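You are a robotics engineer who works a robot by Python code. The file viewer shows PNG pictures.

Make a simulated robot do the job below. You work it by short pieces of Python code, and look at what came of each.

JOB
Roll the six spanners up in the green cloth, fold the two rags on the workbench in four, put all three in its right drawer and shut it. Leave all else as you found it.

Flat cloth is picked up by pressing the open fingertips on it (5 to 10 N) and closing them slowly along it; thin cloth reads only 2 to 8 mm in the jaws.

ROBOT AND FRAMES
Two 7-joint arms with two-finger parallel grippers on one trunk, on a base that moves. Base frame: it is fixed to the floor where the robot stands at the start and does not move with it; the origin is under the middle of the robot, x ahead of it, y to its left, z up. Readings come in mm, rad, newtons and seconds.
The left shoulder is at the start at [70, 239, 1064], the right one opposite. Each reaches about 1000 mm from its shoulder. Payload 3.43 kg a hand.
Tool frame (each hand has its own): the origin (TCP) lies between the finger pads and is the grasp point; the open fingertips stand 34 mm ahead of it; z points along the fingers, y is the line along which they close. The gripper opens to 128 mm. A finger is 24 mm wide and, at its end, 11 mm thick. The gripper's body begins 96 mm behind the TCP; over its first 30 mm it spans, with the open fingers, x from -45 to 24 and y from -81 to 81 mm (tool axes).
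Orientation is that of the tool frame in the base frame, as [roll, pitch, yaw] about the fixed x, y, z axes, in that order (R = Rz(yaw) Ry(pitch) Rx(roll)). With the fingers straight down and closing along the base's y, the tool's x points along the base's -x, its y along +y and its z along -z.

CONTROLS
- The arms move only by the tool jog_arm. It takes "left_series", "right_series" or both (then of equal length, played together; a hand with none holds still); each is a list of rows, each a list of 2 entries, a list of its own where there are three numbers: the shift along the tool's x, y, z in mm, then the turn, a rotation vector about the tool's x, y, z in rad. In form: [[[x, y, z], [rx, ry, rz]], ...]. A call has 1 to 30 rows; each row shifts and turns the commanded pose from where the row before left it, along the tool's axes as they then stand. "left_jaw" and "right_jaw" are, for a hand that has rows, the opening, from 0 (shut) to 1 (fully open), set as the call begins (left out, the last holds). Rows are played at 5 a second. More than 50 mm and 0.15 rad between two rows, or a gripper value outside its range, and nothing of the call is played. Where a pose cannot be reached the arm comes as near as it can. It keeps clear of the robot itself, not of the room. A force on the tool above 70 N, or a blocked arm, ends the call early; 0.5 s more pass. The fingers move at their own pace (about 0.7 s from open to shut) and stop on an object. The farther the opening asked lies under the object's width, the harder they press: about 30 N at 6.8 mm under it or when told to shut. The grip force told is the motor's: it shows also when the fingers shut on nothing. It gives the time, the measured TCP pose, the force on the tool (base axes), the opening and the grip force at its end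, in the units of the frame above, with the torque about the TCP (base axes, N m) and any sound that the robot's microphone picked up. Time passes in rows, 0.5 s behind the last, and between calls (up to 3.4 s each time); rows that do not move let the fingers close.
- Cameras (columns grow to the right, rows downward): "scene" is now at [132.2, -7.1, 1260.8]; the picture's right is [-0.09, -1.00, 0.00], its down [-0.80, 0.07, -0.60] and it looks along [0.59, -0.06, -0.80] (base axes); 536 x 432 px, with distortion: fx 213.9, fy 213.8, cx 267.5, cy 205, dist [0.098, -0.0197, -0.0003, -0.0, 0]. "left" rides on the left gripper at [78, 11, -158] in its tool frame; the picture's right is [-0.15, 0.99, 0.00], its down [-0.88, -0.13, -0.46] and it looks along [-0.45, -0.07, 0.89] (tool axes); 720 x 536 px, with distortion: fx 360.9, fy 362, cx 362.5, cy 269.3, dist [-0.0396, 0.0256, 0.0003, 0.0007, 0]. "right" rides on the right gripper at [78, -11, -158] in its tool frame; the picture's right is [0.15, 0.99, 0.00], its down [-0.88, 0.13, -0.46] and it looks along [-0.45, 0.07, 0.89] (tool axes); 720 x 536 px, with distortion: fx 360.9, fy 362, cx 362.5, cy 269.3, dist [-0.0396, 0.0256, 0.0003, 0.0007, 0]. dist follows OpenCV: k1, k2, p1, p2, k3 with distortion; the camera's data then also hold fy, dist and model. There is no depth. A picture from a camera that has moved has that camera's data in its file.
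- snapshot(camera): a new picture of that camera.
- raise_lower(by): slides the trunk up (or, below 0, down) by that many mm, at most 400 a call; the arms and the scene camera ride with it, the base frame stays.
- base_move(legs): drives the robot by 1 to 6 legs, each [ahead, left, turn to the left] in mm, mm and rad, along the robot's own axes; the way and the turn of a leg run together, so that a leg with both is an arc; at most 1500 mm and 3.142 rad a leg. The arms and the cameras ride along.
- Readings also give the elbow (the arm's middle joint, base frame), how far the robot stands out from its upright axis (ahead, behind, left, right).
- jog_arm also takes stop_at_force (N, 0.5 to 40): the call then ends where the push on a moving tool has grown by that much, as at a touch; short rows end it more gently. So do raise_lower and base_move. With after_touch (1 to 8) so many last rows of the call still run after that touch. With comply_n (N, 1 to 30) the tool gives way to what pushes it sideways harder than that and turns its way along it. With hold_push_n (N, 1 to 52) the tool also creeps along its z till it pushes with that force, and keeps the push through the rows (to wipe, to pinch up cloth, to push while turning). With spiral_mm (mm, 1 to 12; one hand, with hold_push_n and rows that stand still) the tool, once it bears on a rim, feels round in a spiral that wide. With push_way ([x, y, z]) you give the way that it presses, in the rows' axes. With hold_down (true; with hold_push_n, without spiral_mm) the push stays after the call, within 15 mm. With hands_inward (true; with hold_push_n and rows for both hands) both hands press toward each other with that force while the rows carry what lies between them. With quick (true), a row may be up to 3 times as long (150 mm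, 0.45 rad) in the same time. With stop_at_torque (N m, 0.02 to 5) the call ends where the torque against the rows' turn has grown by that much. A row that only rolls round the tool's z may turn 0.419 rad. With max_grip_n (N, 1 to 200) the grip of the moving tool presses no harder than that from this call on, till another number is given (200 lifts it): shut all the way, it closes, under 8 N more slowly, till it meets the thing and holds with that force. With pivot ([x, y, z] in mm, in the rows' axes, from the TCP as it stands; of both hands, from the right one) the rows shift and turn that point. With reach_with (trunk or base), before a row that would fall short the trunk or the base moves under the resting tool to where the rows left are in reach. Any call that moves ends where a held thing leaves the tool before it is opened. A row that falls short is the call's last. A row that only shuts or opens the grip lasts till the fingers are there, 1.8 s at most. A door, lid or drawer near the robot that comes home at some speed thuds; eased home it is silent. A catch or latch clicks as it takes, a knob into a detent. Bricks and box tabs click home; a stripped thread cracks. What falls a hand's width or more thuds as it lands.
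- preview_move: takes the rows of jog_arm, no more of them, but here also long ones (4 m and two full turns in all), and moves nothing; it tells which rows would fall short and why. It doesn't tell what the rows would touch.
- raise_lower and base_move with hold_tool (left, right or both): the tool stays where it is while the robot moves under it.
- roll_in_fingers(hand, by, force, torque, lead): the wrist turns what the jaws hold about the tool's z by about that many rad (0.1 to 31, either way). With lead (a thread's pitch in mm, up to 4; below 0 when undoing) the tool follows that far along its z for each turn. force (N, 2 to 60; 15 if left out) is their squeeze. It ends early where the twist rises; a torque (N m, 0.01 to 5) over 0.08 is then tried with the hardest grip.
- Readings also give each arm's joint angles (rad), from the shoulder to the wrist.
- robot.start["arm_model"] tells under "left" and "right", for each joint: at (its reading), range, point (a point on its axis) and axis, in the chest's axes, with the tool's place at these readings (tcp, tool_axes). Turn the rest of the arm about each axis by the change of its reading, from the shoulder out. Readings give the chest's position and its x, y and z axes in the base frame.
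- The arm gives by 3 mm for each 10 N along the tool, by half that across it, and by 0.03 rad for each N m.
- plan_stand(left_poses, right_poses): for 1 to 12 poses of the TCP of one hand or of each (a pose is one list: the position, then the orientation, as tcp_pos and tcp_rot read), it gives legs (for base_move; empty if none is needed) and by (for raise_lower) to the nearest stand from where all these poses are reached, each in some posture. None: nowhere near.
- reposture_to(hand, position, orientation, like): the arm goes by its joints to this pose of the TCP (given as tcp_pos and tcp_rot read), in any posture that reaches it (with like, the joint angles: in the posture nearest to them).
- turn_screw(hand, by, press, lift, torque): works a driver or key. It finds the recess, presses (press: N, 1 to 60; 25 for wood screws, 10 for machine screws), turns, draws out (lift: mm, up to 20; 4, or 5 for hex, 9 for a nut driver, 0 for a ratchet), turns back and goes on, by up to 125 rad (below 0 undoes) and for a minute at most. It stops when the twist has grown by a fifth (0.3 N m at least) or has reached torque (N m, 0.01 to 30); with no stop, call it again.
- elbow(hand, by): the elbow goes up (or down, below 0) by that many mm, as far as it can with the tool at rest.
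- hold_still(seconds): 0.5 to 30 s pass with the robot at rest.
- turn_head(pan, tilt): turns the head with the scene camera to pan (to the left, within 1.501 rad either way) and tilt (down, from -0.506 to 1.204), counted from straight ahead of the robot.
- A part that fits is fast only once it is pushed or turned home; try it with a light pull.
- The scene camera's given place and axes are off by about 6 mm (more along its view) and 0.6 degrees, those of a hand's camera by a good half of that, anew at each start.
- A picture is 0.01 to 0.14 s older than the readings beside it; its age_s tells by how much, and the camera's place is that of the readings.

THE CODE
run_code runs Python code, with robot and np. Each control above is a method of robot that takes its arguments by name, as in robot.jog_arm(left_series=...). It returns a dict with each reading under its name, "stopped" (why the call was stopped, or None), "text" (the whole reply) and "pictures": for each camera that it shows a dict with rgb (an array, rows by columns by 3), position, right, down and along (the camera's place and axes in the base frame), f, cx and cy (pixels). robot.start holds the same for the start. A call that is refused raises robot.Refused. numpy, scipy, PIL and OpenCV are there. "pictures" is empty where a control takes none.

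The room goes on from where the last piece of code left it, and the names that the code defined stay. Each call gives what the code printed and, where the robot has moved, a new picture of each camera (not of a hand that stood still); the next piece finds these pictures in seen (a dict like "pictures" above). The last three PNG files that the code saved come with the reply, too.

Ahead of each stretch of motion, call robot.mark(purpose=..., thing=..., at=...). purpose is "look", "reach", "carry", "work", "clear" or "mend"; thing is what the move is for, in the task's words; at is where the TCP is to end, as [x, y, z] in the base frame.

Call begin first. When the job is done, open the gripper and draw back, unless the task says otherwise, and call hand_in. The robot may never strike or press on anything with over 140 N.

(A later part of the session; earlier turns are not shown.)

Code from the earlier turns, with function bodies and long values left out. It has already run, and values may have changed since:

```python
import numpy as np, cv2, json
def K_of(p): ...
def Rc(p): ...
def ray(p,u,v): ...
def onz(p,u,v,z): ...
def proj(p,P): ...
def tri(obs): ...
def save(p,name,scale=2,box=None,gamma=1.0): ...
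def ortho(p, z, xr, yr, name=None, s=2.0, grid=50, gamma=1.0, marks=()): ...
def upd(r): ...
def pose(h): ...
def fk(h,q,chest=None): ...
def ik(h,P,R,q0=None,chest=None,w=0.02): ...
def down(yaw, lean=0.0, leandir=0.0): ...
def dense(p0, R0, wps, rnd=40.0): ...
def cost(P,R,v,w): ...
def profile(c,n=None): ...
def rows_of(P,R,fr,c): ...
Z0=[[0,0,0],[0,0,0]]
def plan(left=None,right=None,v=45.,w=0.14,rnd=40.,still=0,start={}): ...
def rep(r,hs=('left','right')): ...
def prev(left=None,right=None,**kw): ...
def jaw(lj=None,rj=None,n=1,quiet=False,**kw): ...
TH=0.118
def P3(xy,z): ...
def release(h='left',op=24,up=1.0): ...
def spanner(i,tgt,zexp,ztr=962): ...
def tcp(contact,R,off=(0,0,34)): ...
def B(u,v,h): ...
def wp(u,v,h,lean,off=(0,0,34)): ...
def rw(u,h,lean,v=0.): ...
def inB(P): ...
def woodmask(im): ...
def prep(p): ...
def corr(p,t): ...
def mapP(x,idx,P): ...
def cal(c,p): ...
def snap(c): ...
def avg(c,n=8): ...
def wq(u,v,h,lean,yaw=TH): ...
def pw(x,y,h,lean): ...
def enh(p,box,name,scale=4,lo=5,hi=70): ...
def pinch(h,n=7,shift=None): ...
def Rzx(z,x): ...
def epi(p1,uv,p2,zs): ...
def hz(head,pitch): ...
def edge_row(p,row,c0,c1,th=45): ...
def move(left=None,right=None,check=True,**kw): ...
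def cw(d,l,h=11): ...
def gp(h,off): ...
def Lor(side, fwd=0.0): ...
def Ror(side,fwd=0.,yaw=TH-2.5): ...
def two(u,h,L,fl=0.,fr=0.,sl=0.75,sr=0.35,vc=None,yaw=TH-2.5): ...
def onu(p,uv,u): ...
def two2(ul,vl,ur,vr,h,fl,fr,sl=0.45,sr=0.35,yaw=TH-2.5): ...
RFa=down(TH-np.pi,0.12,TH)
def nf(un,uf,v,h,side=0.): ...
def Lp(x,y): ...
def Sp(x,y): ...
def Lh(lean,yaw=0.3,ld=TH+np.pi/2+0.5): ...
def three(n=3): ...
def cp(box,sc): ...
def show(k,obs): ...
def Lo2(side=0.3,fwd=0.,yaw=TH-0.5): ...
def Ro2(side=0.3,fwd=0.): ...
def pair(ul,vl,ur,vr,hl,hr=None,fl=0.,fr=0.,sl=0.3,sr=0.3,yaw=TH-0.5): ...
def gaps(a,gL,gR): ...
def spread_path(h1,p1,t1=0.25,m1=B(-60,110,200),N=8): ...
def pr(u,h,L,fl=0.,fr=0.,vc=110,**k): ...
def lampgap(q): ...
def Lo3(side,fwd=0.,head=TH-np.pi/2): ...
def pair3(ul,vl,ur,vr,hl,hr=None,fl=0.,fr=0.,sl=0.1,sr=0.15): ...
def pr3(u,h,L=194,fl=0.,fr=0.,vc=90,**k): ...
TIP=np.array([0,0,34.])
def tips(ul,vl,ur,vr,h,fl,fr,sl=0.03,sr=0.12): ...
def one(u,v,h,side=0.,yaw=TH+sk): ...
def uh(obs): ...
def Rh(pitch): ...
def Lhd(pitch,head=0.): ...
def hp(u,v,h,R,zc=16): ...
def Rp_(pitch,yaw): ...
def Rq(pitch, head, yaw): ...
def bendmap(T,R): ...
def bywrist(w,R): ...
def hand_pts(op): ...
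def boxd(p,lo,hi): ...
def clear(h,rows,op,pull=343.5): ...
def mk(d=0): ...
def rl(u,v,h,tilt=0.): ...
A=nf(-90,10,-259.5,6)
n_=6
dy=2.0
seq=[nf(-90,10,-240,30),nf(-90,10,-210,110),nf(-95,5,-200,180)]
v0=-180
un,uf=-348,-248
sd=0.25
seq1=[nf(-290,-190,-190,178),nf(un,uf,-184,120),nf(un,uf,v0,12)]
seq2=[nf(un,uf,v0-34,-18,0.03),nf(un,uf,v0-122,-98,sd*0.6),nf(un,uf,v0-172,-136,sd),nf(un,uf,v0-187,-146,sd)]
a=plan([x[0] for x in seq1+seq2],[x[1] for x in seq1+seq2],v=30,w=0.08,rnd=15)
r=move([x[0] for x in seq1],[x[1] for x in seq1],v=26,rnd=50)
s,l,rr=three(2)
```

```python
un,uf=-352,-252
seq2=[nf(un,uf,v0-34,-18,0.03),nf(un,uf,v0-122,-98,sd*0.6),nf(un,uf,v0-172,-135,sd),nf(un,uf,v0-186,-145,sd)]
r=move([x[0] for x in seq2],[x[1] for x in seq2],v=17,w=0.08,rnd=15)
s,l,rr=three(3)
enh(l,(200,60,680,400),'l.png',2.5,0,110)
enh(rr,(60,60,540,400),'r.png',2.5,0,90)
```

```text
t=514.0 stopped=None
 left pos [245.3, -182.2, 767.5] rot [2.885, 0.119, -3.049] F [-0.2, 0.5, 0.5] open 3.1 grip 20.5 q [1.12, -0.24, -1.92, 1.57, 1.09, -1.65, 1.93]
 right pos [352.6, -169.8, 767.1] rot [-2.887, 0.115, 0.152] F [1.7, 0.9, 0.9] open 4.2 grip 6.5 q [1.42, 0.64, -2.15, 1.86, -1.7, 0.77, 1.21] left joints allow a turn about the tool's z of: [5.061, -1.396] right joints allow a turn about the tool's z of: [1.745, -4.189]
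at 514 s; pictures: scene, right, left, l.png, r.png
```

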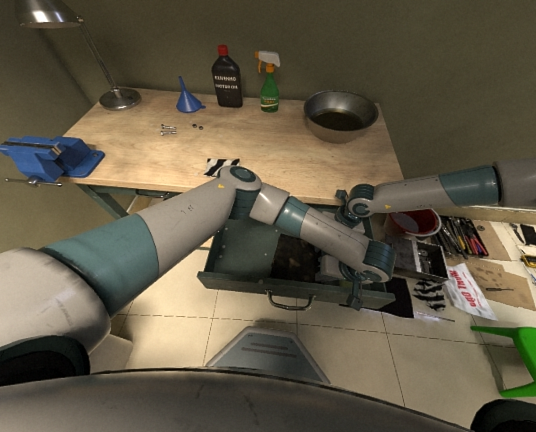

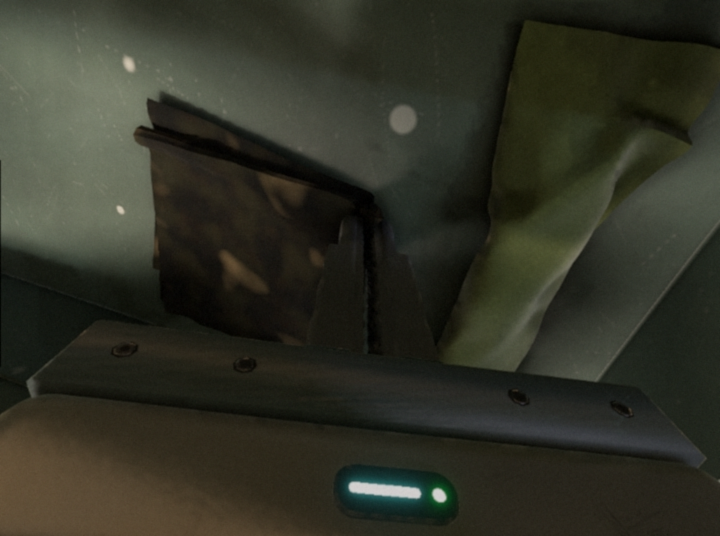

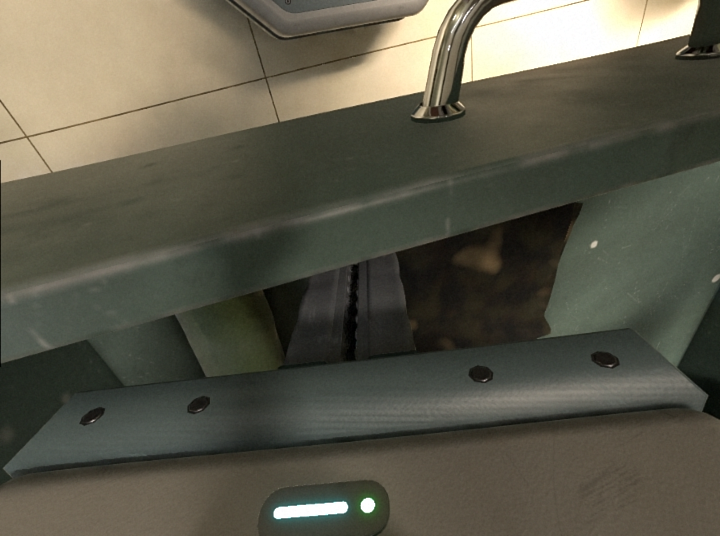

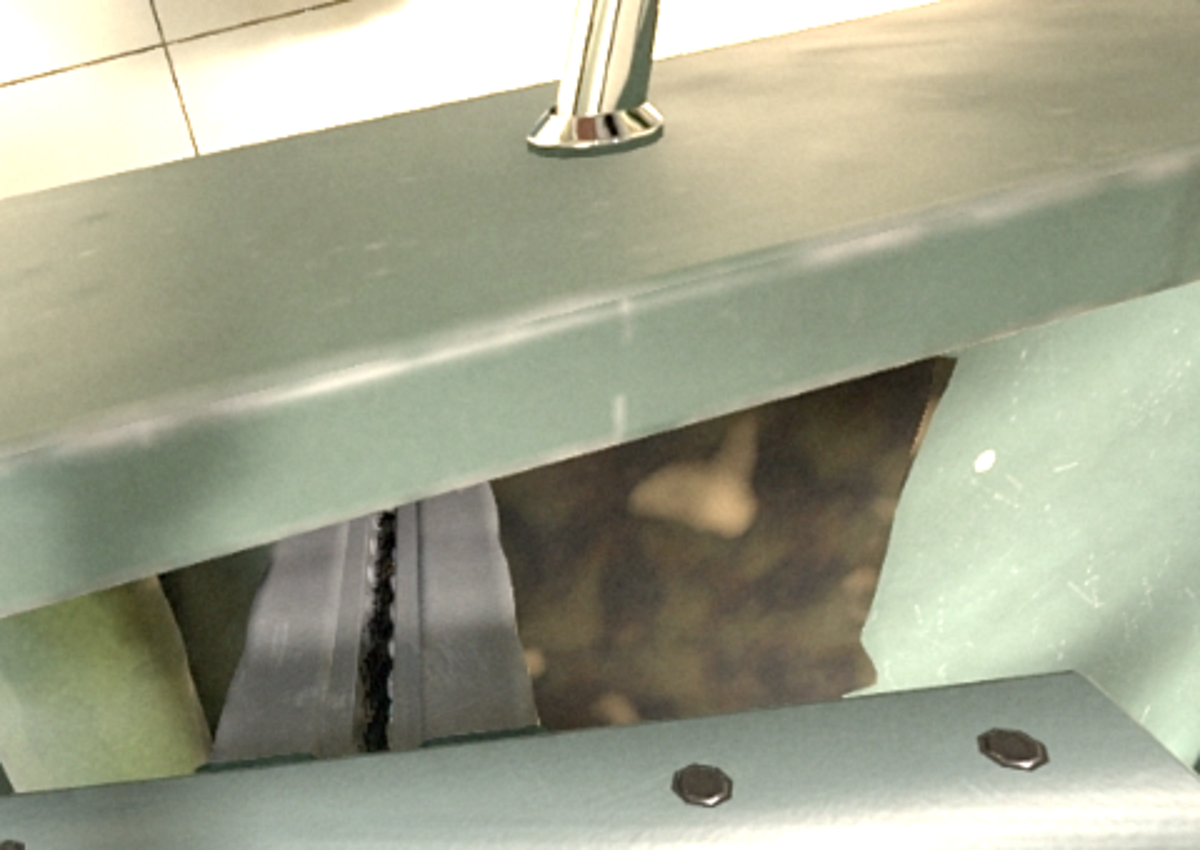

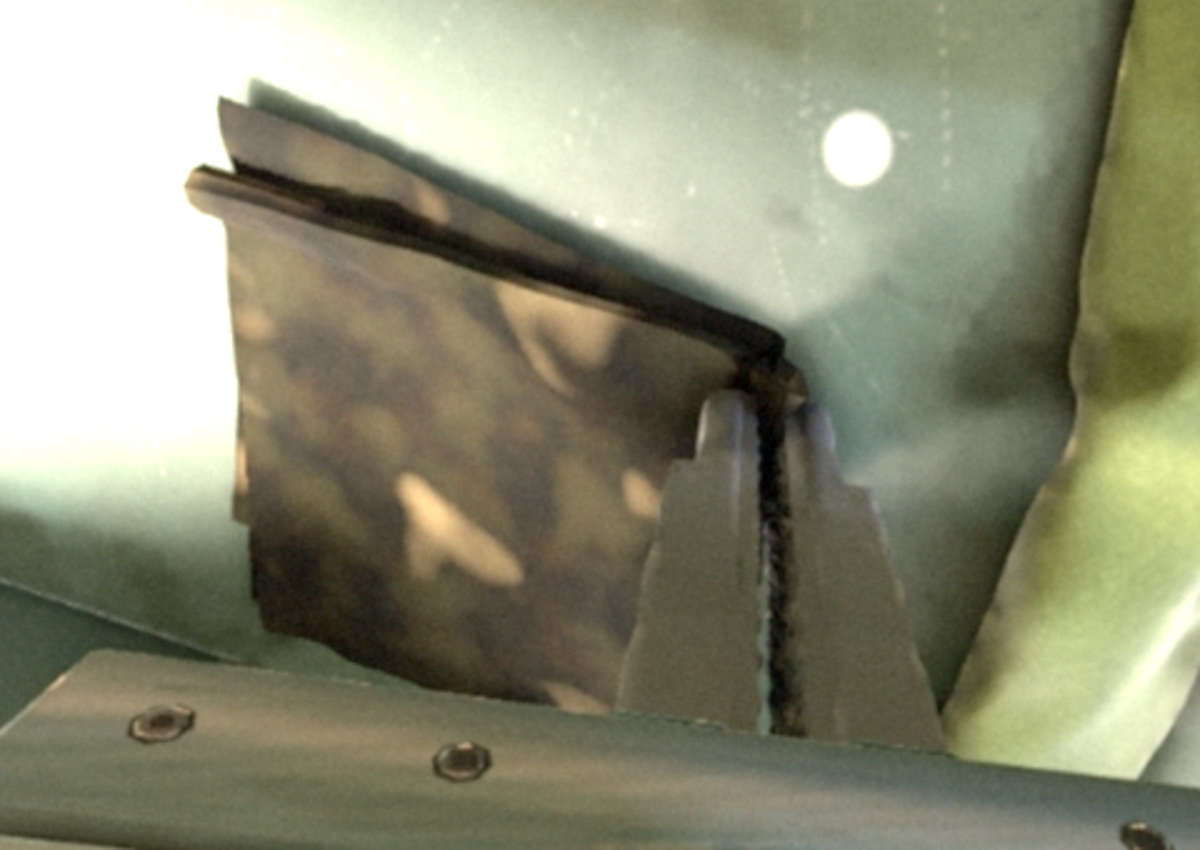

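```python
seq=[nf(un,uf,v0-190,-142,sd),nf(un,uf,v0-203,-124,sd),nf(un+4,uf+2,v0-204,-70,0.15),nf(un+10,uf+10,v0-200,-5,0.05)]
robot.mark(purpose='clear',thing='folded dark rag',at=seq[-1][0][0].round().tolist())
jaw(17,17,n=1,quiet=True)
r=move([x[0] for x in seq],[x[1] for x in seq],v=18,w=0.08,rnd=8)
s,l,rr=three(3)
enh(l,(240,60,640,380),'l.png',3,0,120)
enh(rr,(100,60,540,380),'r.png',2.8,0,90)
```

```text
t=521.9 stopped=None
 left pos [255.3, -188.7, 910.3] rot [3.093, 0.119, -3.035] F [0.5, 0.0, 0.3] open 16.9 grip 0.1 q [1.28, -0.14, -1.66, 1.88, 1.19, -1.7, 2.01]
 right pos [361.3, -176.0, 909.9] rot [-3.093, 0.113, 0.12] F [0.9, -0.4, -0.4] open 17.2 grip 0.0 q [1.71, 0.61, -2.11, 2.04, -1.55, 1.08, 1.37] left joints allow a turn about the tool's z of: [5.061, -1.047] right joints allow a turn about the tool's z of: [1.571, -4.363]
at 522 s; pictures: scene, right, left, l.png, r.png
```

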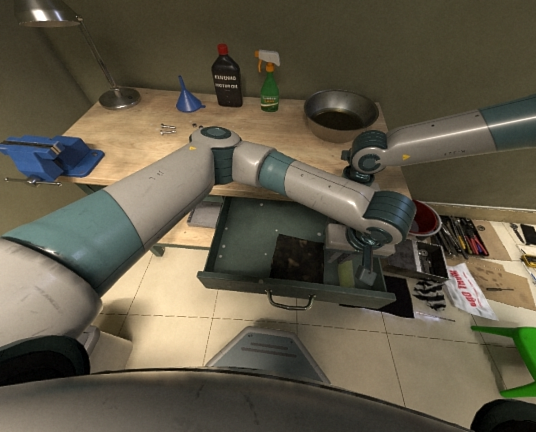

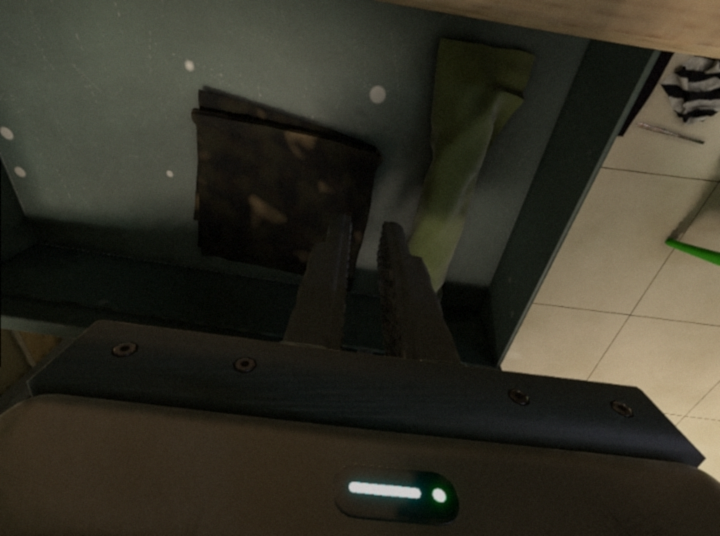

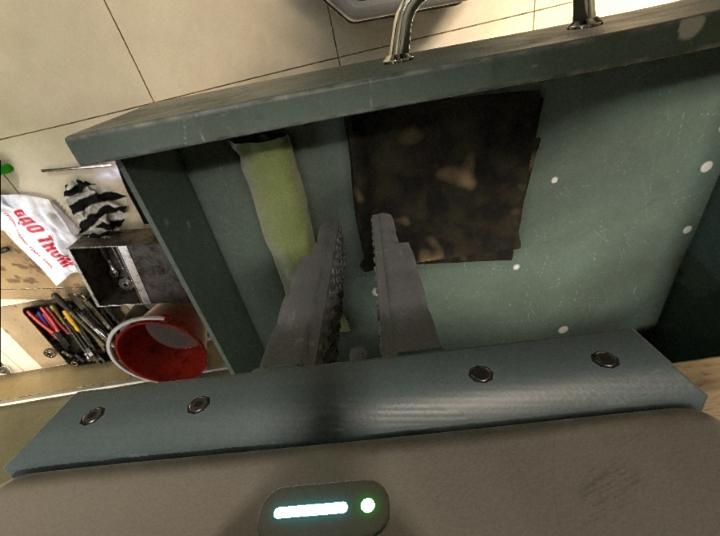

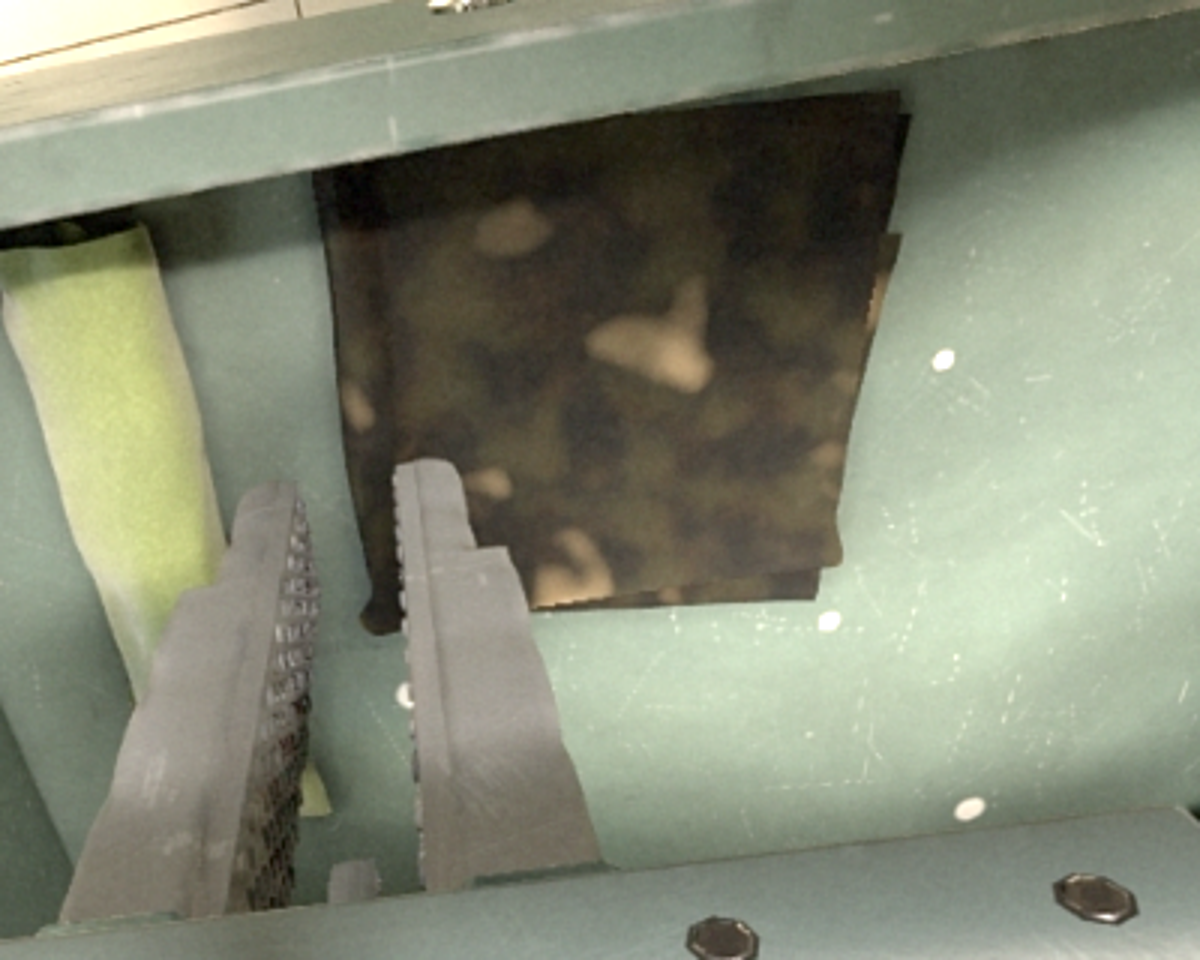

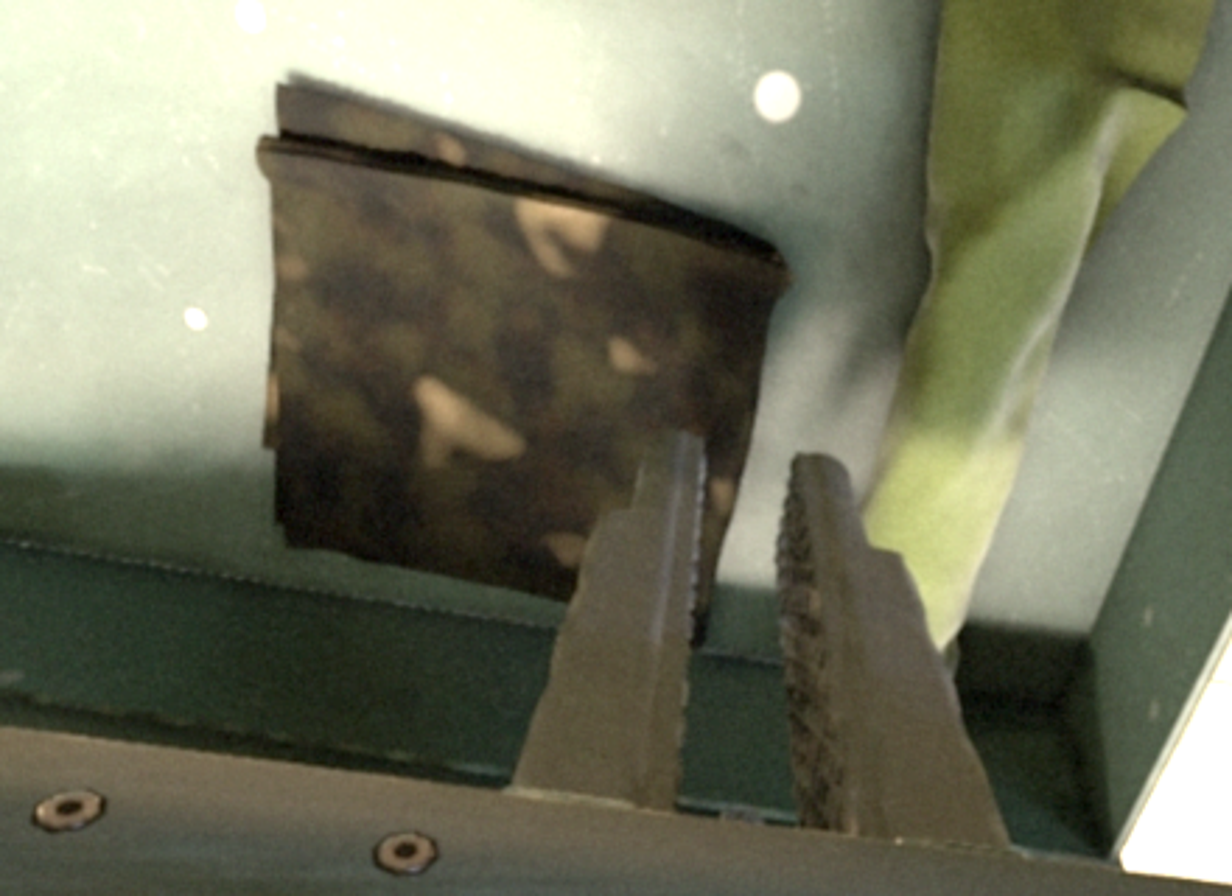

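```python
l=avg('left',16);rr=avg('right',16)
enh(l,(490,75,570,175),'l.png',10,0,110)
enh(rr,(175,180,235,270),'r.png',10,0,70)
fl=cp((240,60),3);fr=cp((100,60),2.8)
for nm,a_,b_ in[('corner1',(900,92),(288,547)),('corner2',(910,115),(275,520)),('inner',(901,234),(263,447)),('far top',(843,560),(260,145)),('far low',(817,598),(277,85)),('far crease',(365,625),(790,275))]:
    X,e=tri([(l,*fl(*a_)),(rr,*fr(*b_))]);print(nm,inB(X).round(1),np.round(e,1),inB(onz(l,*fl(*a_),728)).round(1))
print(inB(onz(l,*fl(313,170),732)))
```

```text
corner1 [-375.9 -210.5 -148.8] [1.7 1.7] [-374.9 -206.5 -153. ]
corner2 [-368.  -203.7 -154.6] [1.5 1.5] [-368.2 -202.8 -153. ]
inner [-334.5 -203.6 -152. ] [1.5 1.5] [-334.  -201.3 -153. ]
far top [-223.9 -215.6 -145.3] [2.7 2.7] [-217.8 -208.8 -153. ]
far low [-206.2 -221.4 -149.2] [2.2 2.2] [-202.8 -217.2 -153. ]
far crease [-233.6 -387.  -137.5] [1.9 1.9] [-223.4 -385.7 -153. ]
[-381.51 -376.77 -149.  ]
at 522 s; pictures: l.png, r.png
```

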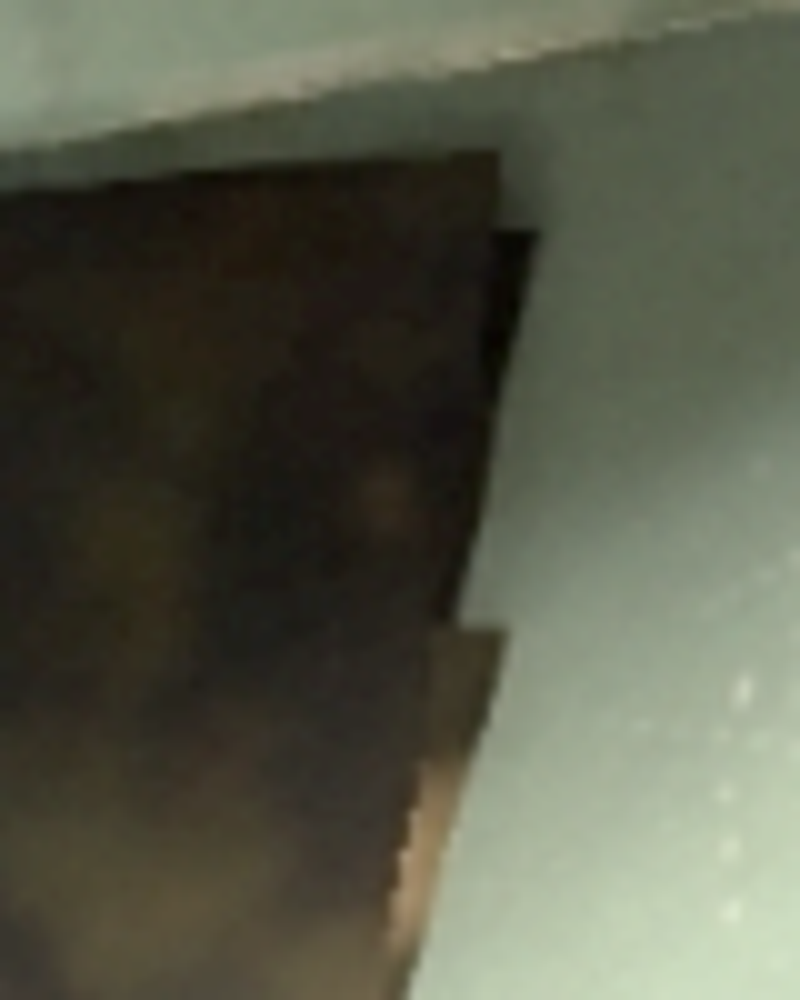

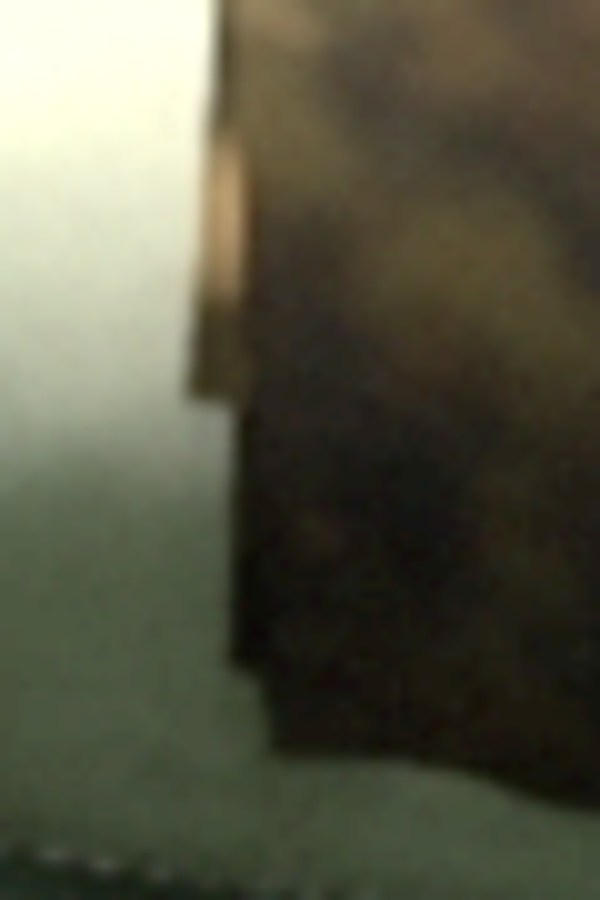

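```python
Rs=down(TH)
Lw=[(tcp(B(-250,-230,60),Rs),Rs),(tcp(B(-60,-60,60),Rs),Rs),(tcp(B(-38,-42,24),Rs),Rs)]
Rpk=down(TH+np.pi+0.3)
Rw_=[(tcp(B(-250,-500,70),RFa),RFa),(tcp(B(-330,-680,150),Rpk),Rpk)]
a=plan(Lw,Rw_,v=40,w=0.12,rnd=50);print(len(a['left_series']),robot.preview_move(**a)['text'][:200],gaps(a,TIP,TIP),clear('left',a['left_series'],30).min(0))
robot.mark(purpose='reach',thing='folded striped rag',at=tcp(B(-38,-42,4),Rs).round().tolist())
r=upd(robot.jog_arm(**a,left_jaw=32/128,right_jaw=60/128));rep(r)
s,l,rr=three(3)
save(l,'l.png',3,(260,100,600,380),gamma=0.8)
```

```text
14 every row is in reach [ 93.  99. 131. 179. 231. 287. 343. 401. 462. 523. 586. 649. 692. 713.] [118.  65.  24.  73. 130.]
t=525.4 stopped=None
 left pos [519.9, 185.8, 938.2] rot [-3.142, 0.0, -3.023] F [-0.5, -0.1, 0.2] open 31.9 grip 0.0 q [1.38, 0.52, -1.49, 1.42, 1.41, -1.53, 0.9]
 right pos [306.9, -483.7, 1064.5] rot [-3.135, 0.005, 0.421] F [1.1, 0.4, -0.2] open 59.6 grip 0.1 q [2.13, 1.5, -2.04, 2.26, -1.48, 1.62, 0.45] left joints allow a turn about the tool's z of: [3.84, -2.094] right joints allow a turn about the tool's z of: [2.443, -3.316]
at 525 s; pictures: scene, right, left, l.png
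```

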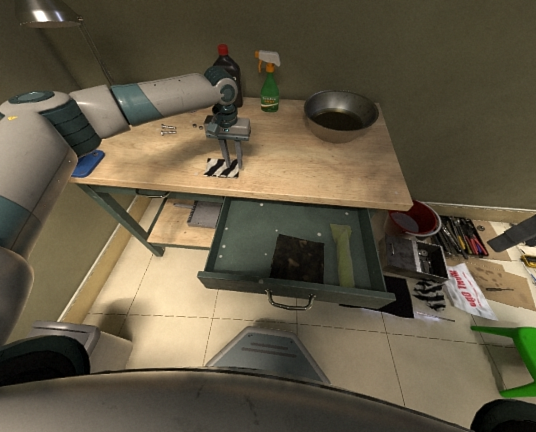

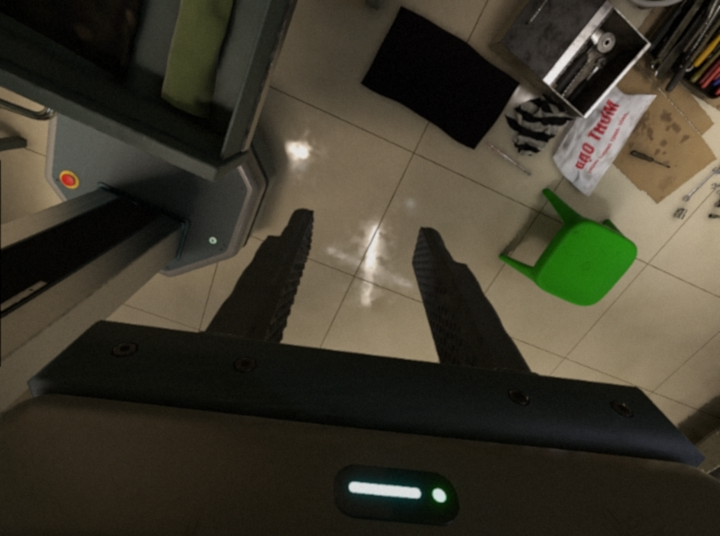

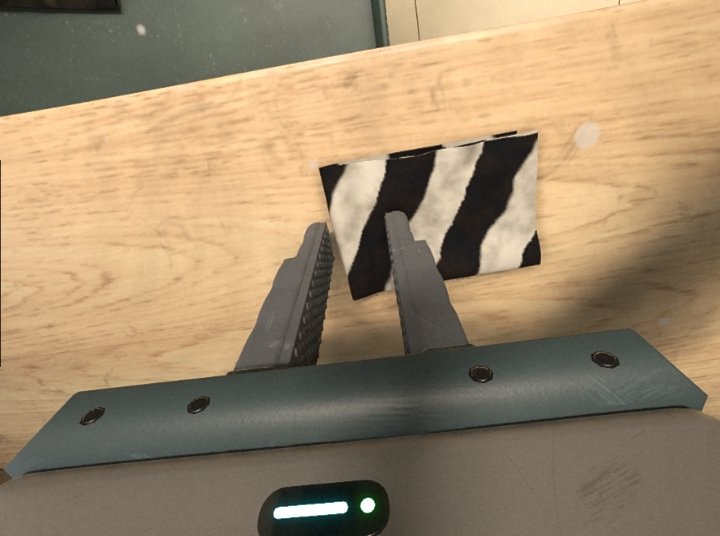

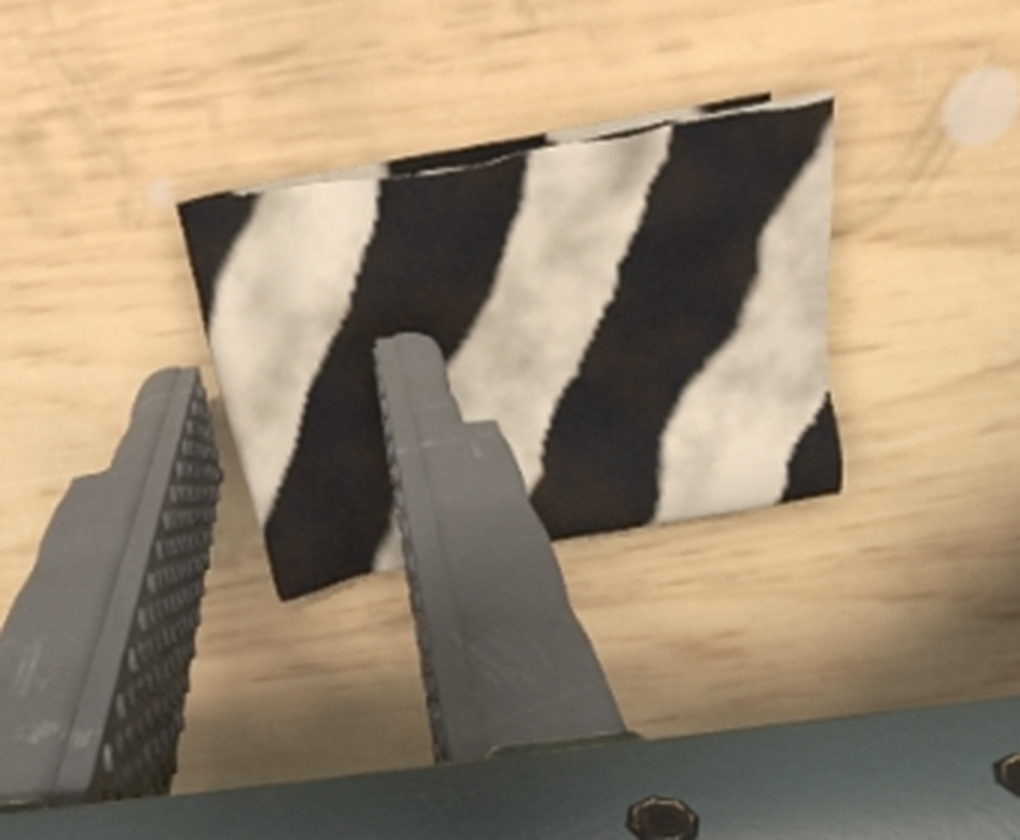

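```python
fl=cp((260,100),3)
ca=inB(onz(l,*fl(177,205),888));cb=inB(onz(l,*fl(281,600),890));print(ca,cb,inB(onz(l,*fl(833,95),886)))
cm=(ca+cb)/2;sk2=np.arctan2(cb[1]-ca[1],cb[0]-ca[0]);print(cm,sk2)
Rs=down(TH+sk2*0.7)
r=move(left=[(tcp(B(cm[0],cm[1]-4+16,6),Rs),Rs)],v=8,quiet=True)
r=upd(robot.jog_arm(left_series=[Z0]*4,hold_push_n=7))
r=upd(robot.jog_arm(left_series=[[[0,1.9,0],[0,0,0]]]*6+[Z0]*2,left_jaw=0,hold_push_n=7,max_grip_n=10));rep(r,['left'])
l=avg('left',3);save(l,'l.png',3,(260,100,600,380),gamma=0.8)
```

```text
[-78.89 -56.64   7.  ] [  9.66 -50.4    9.  ] [-81.16  66.84   5.  ]
[-34.62 -53.52   8.  ] 0.07037565189407072
t=530.0 stopped=None
 left pos [522.9, 195.7, 916.6] rot [3.14, 0.003, -2.974] F [1.0, -0.5, 6.7] open 4.0 grip 8.6 q [1.35, 0.52, -1.49, 1.39, 1.38, -1.5, 0.92] left_mean force: [0.0, -0.82, 7.35] right_mean force: [1.23, 0.25, -0.29] left joints allow a turn about the tool's z of: [3.84, -2.094]
at 530 s; pictures: scene, left, l.png
```

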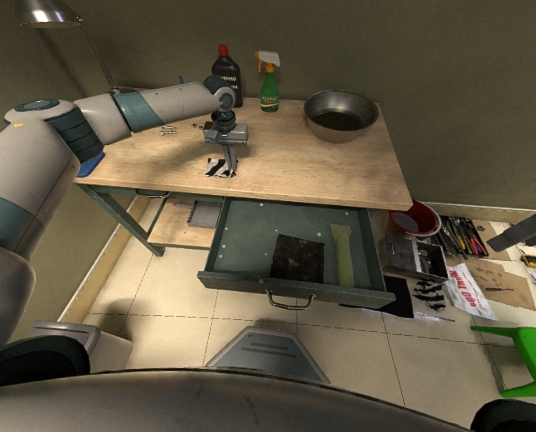

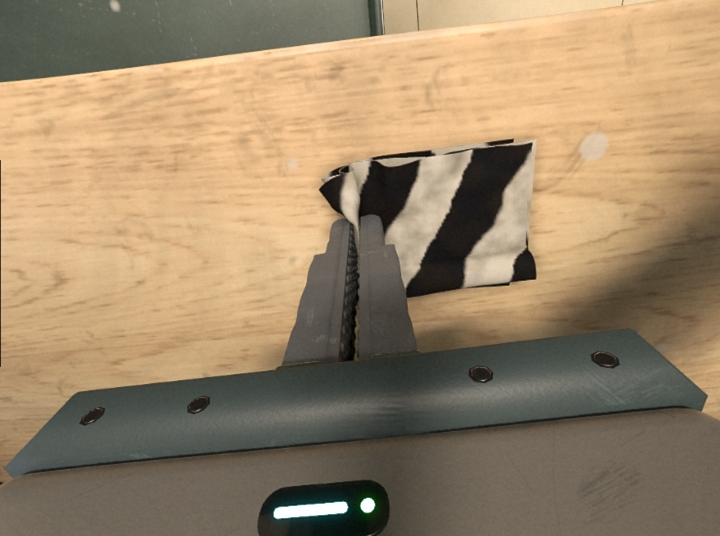

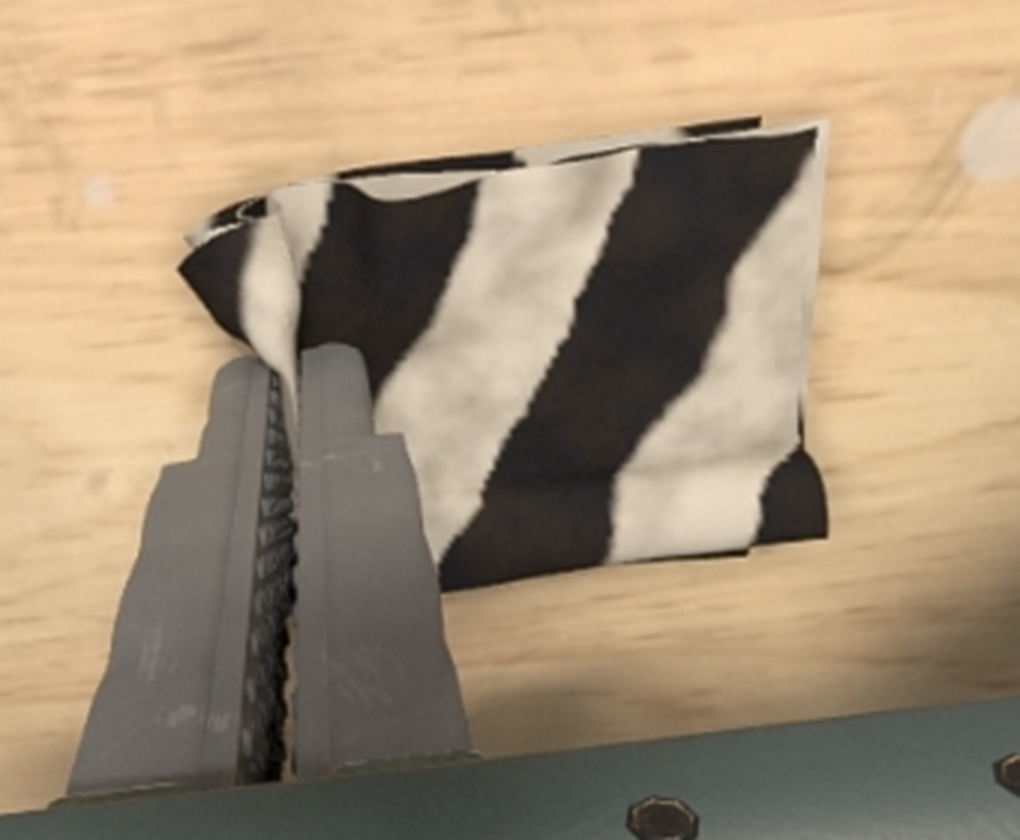

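```python
P,R=pose('left');g=inB(P+R.apply(TIP));yw=TH+sk2*0.7
ud,v0=-280,-45
seq=[one(g[0],g[1]+8,30,0,yw),one(g[0],g[1]+22,122,0,yw),one(-200,-35,125,0,yw),one(ud,v0,70,0,yw),one(ud,v0,-38,0,yw)]
seq2=[one(ud,v0-16,-58,0.03,yw),one(ud,v0-62,-106,0.17,yw),one(ud,v0-102,-140,0.3,yw),one(ud,v0-114,-147,0.32,yw)]
a=plan(seq+seq2,v=25,w=0.08,rnd=15);print(robot.preview_move(**a)['text'][:200],clear('left',a['left_series'],4)[5:].min(0))
robot.mark(purpose='carry',thing='folded striped rag',at=seq2[-1][0].round().tolist())
r=move(left=seq,lj=0,v=24,rnd=45,max_grip_n=200)
s,l,rr=three(2)
save(l,'l.png',4,(260,100,460,300),gamma=0.7)
enh(s,(190,170,300,290),'s.png',8,0,170)
```

```text
every row is in reach [117.  62.  99.  25. 235.]
t=534.9 stopped=None
 left pos [280.6, 153.8, 874.9] rot [3.14, -0.009, -2.974] F [0.0, -0.1, 0.3] open 3.7 grip 8.1 q [1.19, 0.75, -1.58, 2.2, 1.19, -1.52, 1.51] left joints allow a turn about the tool's z of: [4.712, -1.571]
at 535 s; pictures: scene, left, l.png, s.png
```

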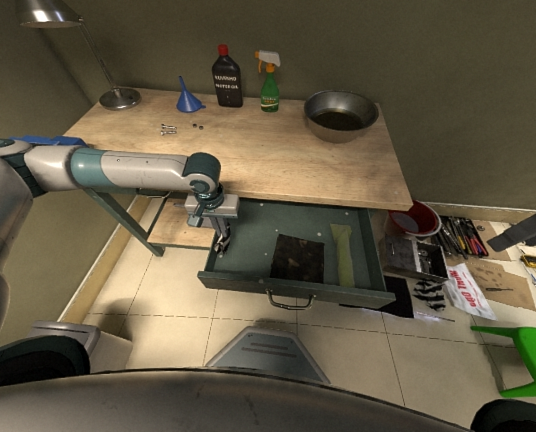

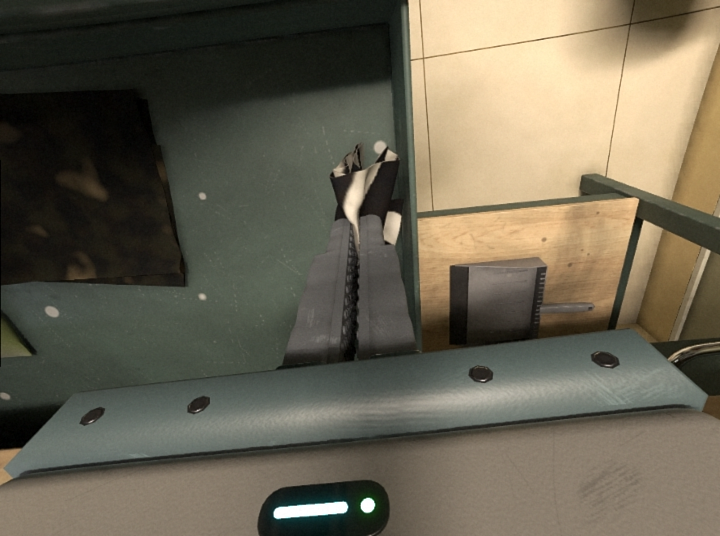

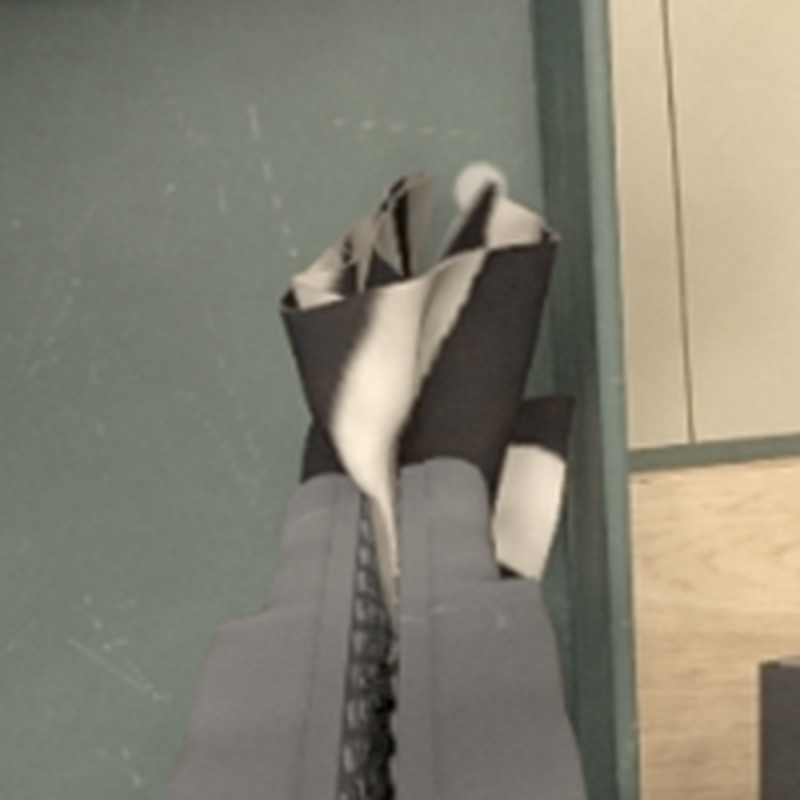

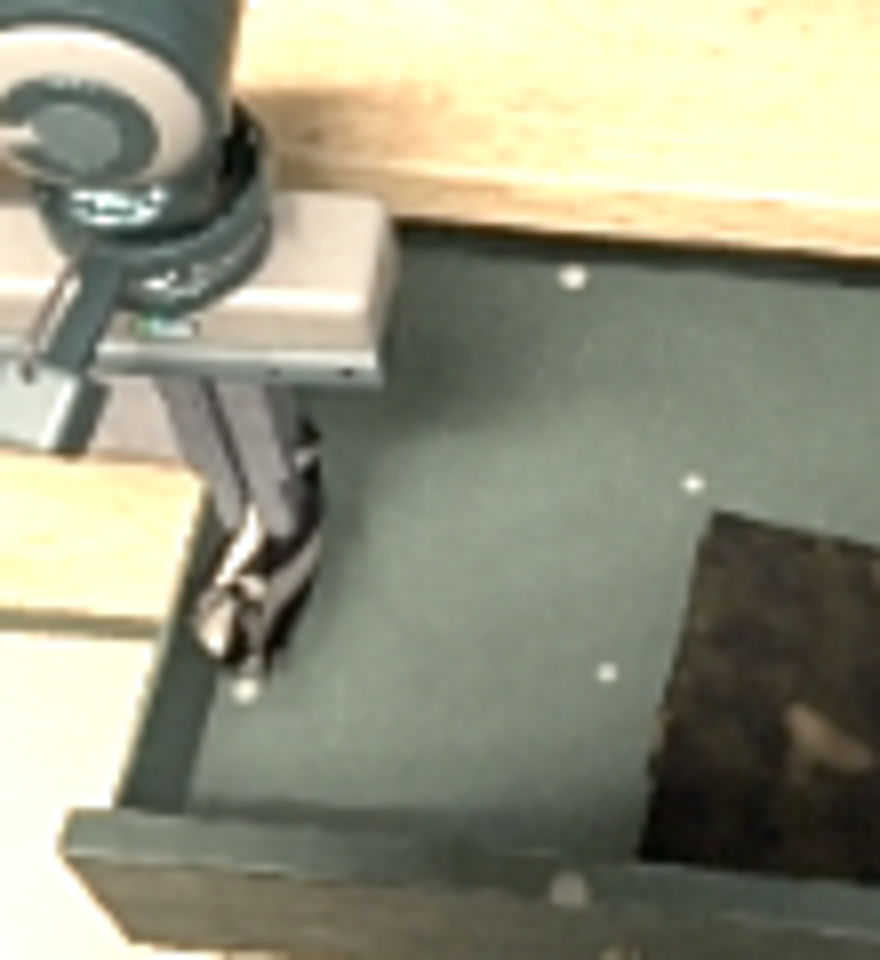

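```python
r=move(left=seq2,v=15,w=0.08,rnd=12)
l=avg('left',3);save(l,'l.png',3,(260,80,600,380),gamma=0.65)
```

```text
t=539.5 stopped=None
 left pos [296.5, 29.4, 766.9] rot [2.827, 0.019, -2.974] F [0.3, 0.2, 0.6] open 3.7 grip 8.1 q [1.08, 0.24, -1.75, 1.8, 1.05, -1.73, 1.69] left joints allow a turn about the tool's z of: [4.887, -1.396]
at 540 s; pictures: scene, left, l.png
```

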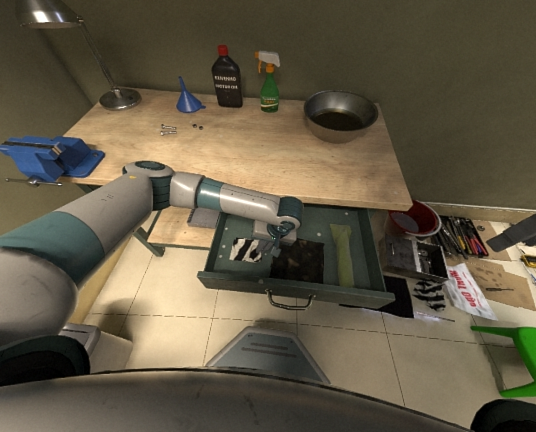

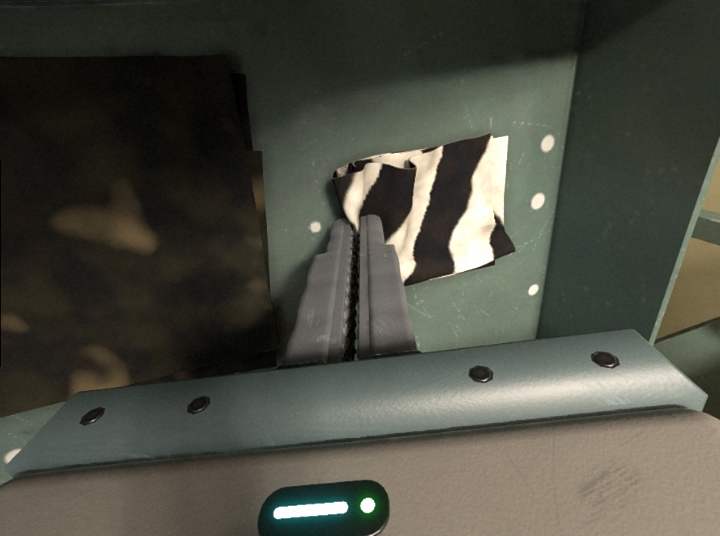

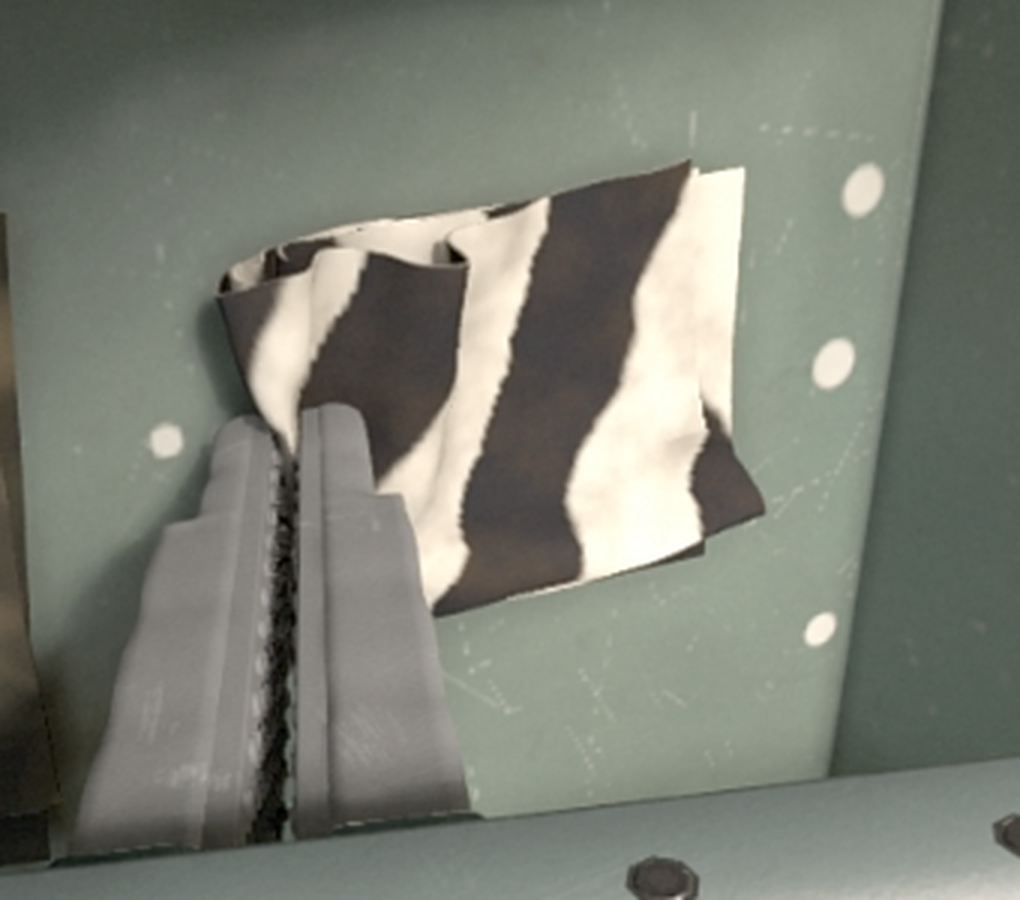

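```python
seq=[one(ud,v0-119,-145,0.32,yw),one(ud,v0-136,-135,0.32,yw),one(ud,v0-142,-100,0.25,yw),one(ud-15,v0-140,-45,0.1,yw)]
robot.mark(purpose='clear',thing='folded striped rag',at=seq[-1][0].round().tolist())
jaw(lj=16,n=1,quiet=True)
r=move(left=seq,v=13,w=0.08,rnd=8)
s,l,rr=three(4);save(l,'l.png',3,(280,80,620,380),gamma=0.65)
enh(s,(190,190,400,320),'s.png',6,0,170)
```

```text
t=542.6 stopped=None
 left pos [283.2, 8.4, 869.8] rot [3.04, 0.009, -2.974] F [-0.2, -0.3, 0.0] open 15.8 grip 0.0 q [1.16, 0.33, -1.58, 2.06, 1.17, -1.73, 1.77] left joints allow a turn about the tool's z of: [4.887, -1.396]
at 543 s; pictures: scene, left, l.png, s.png
```

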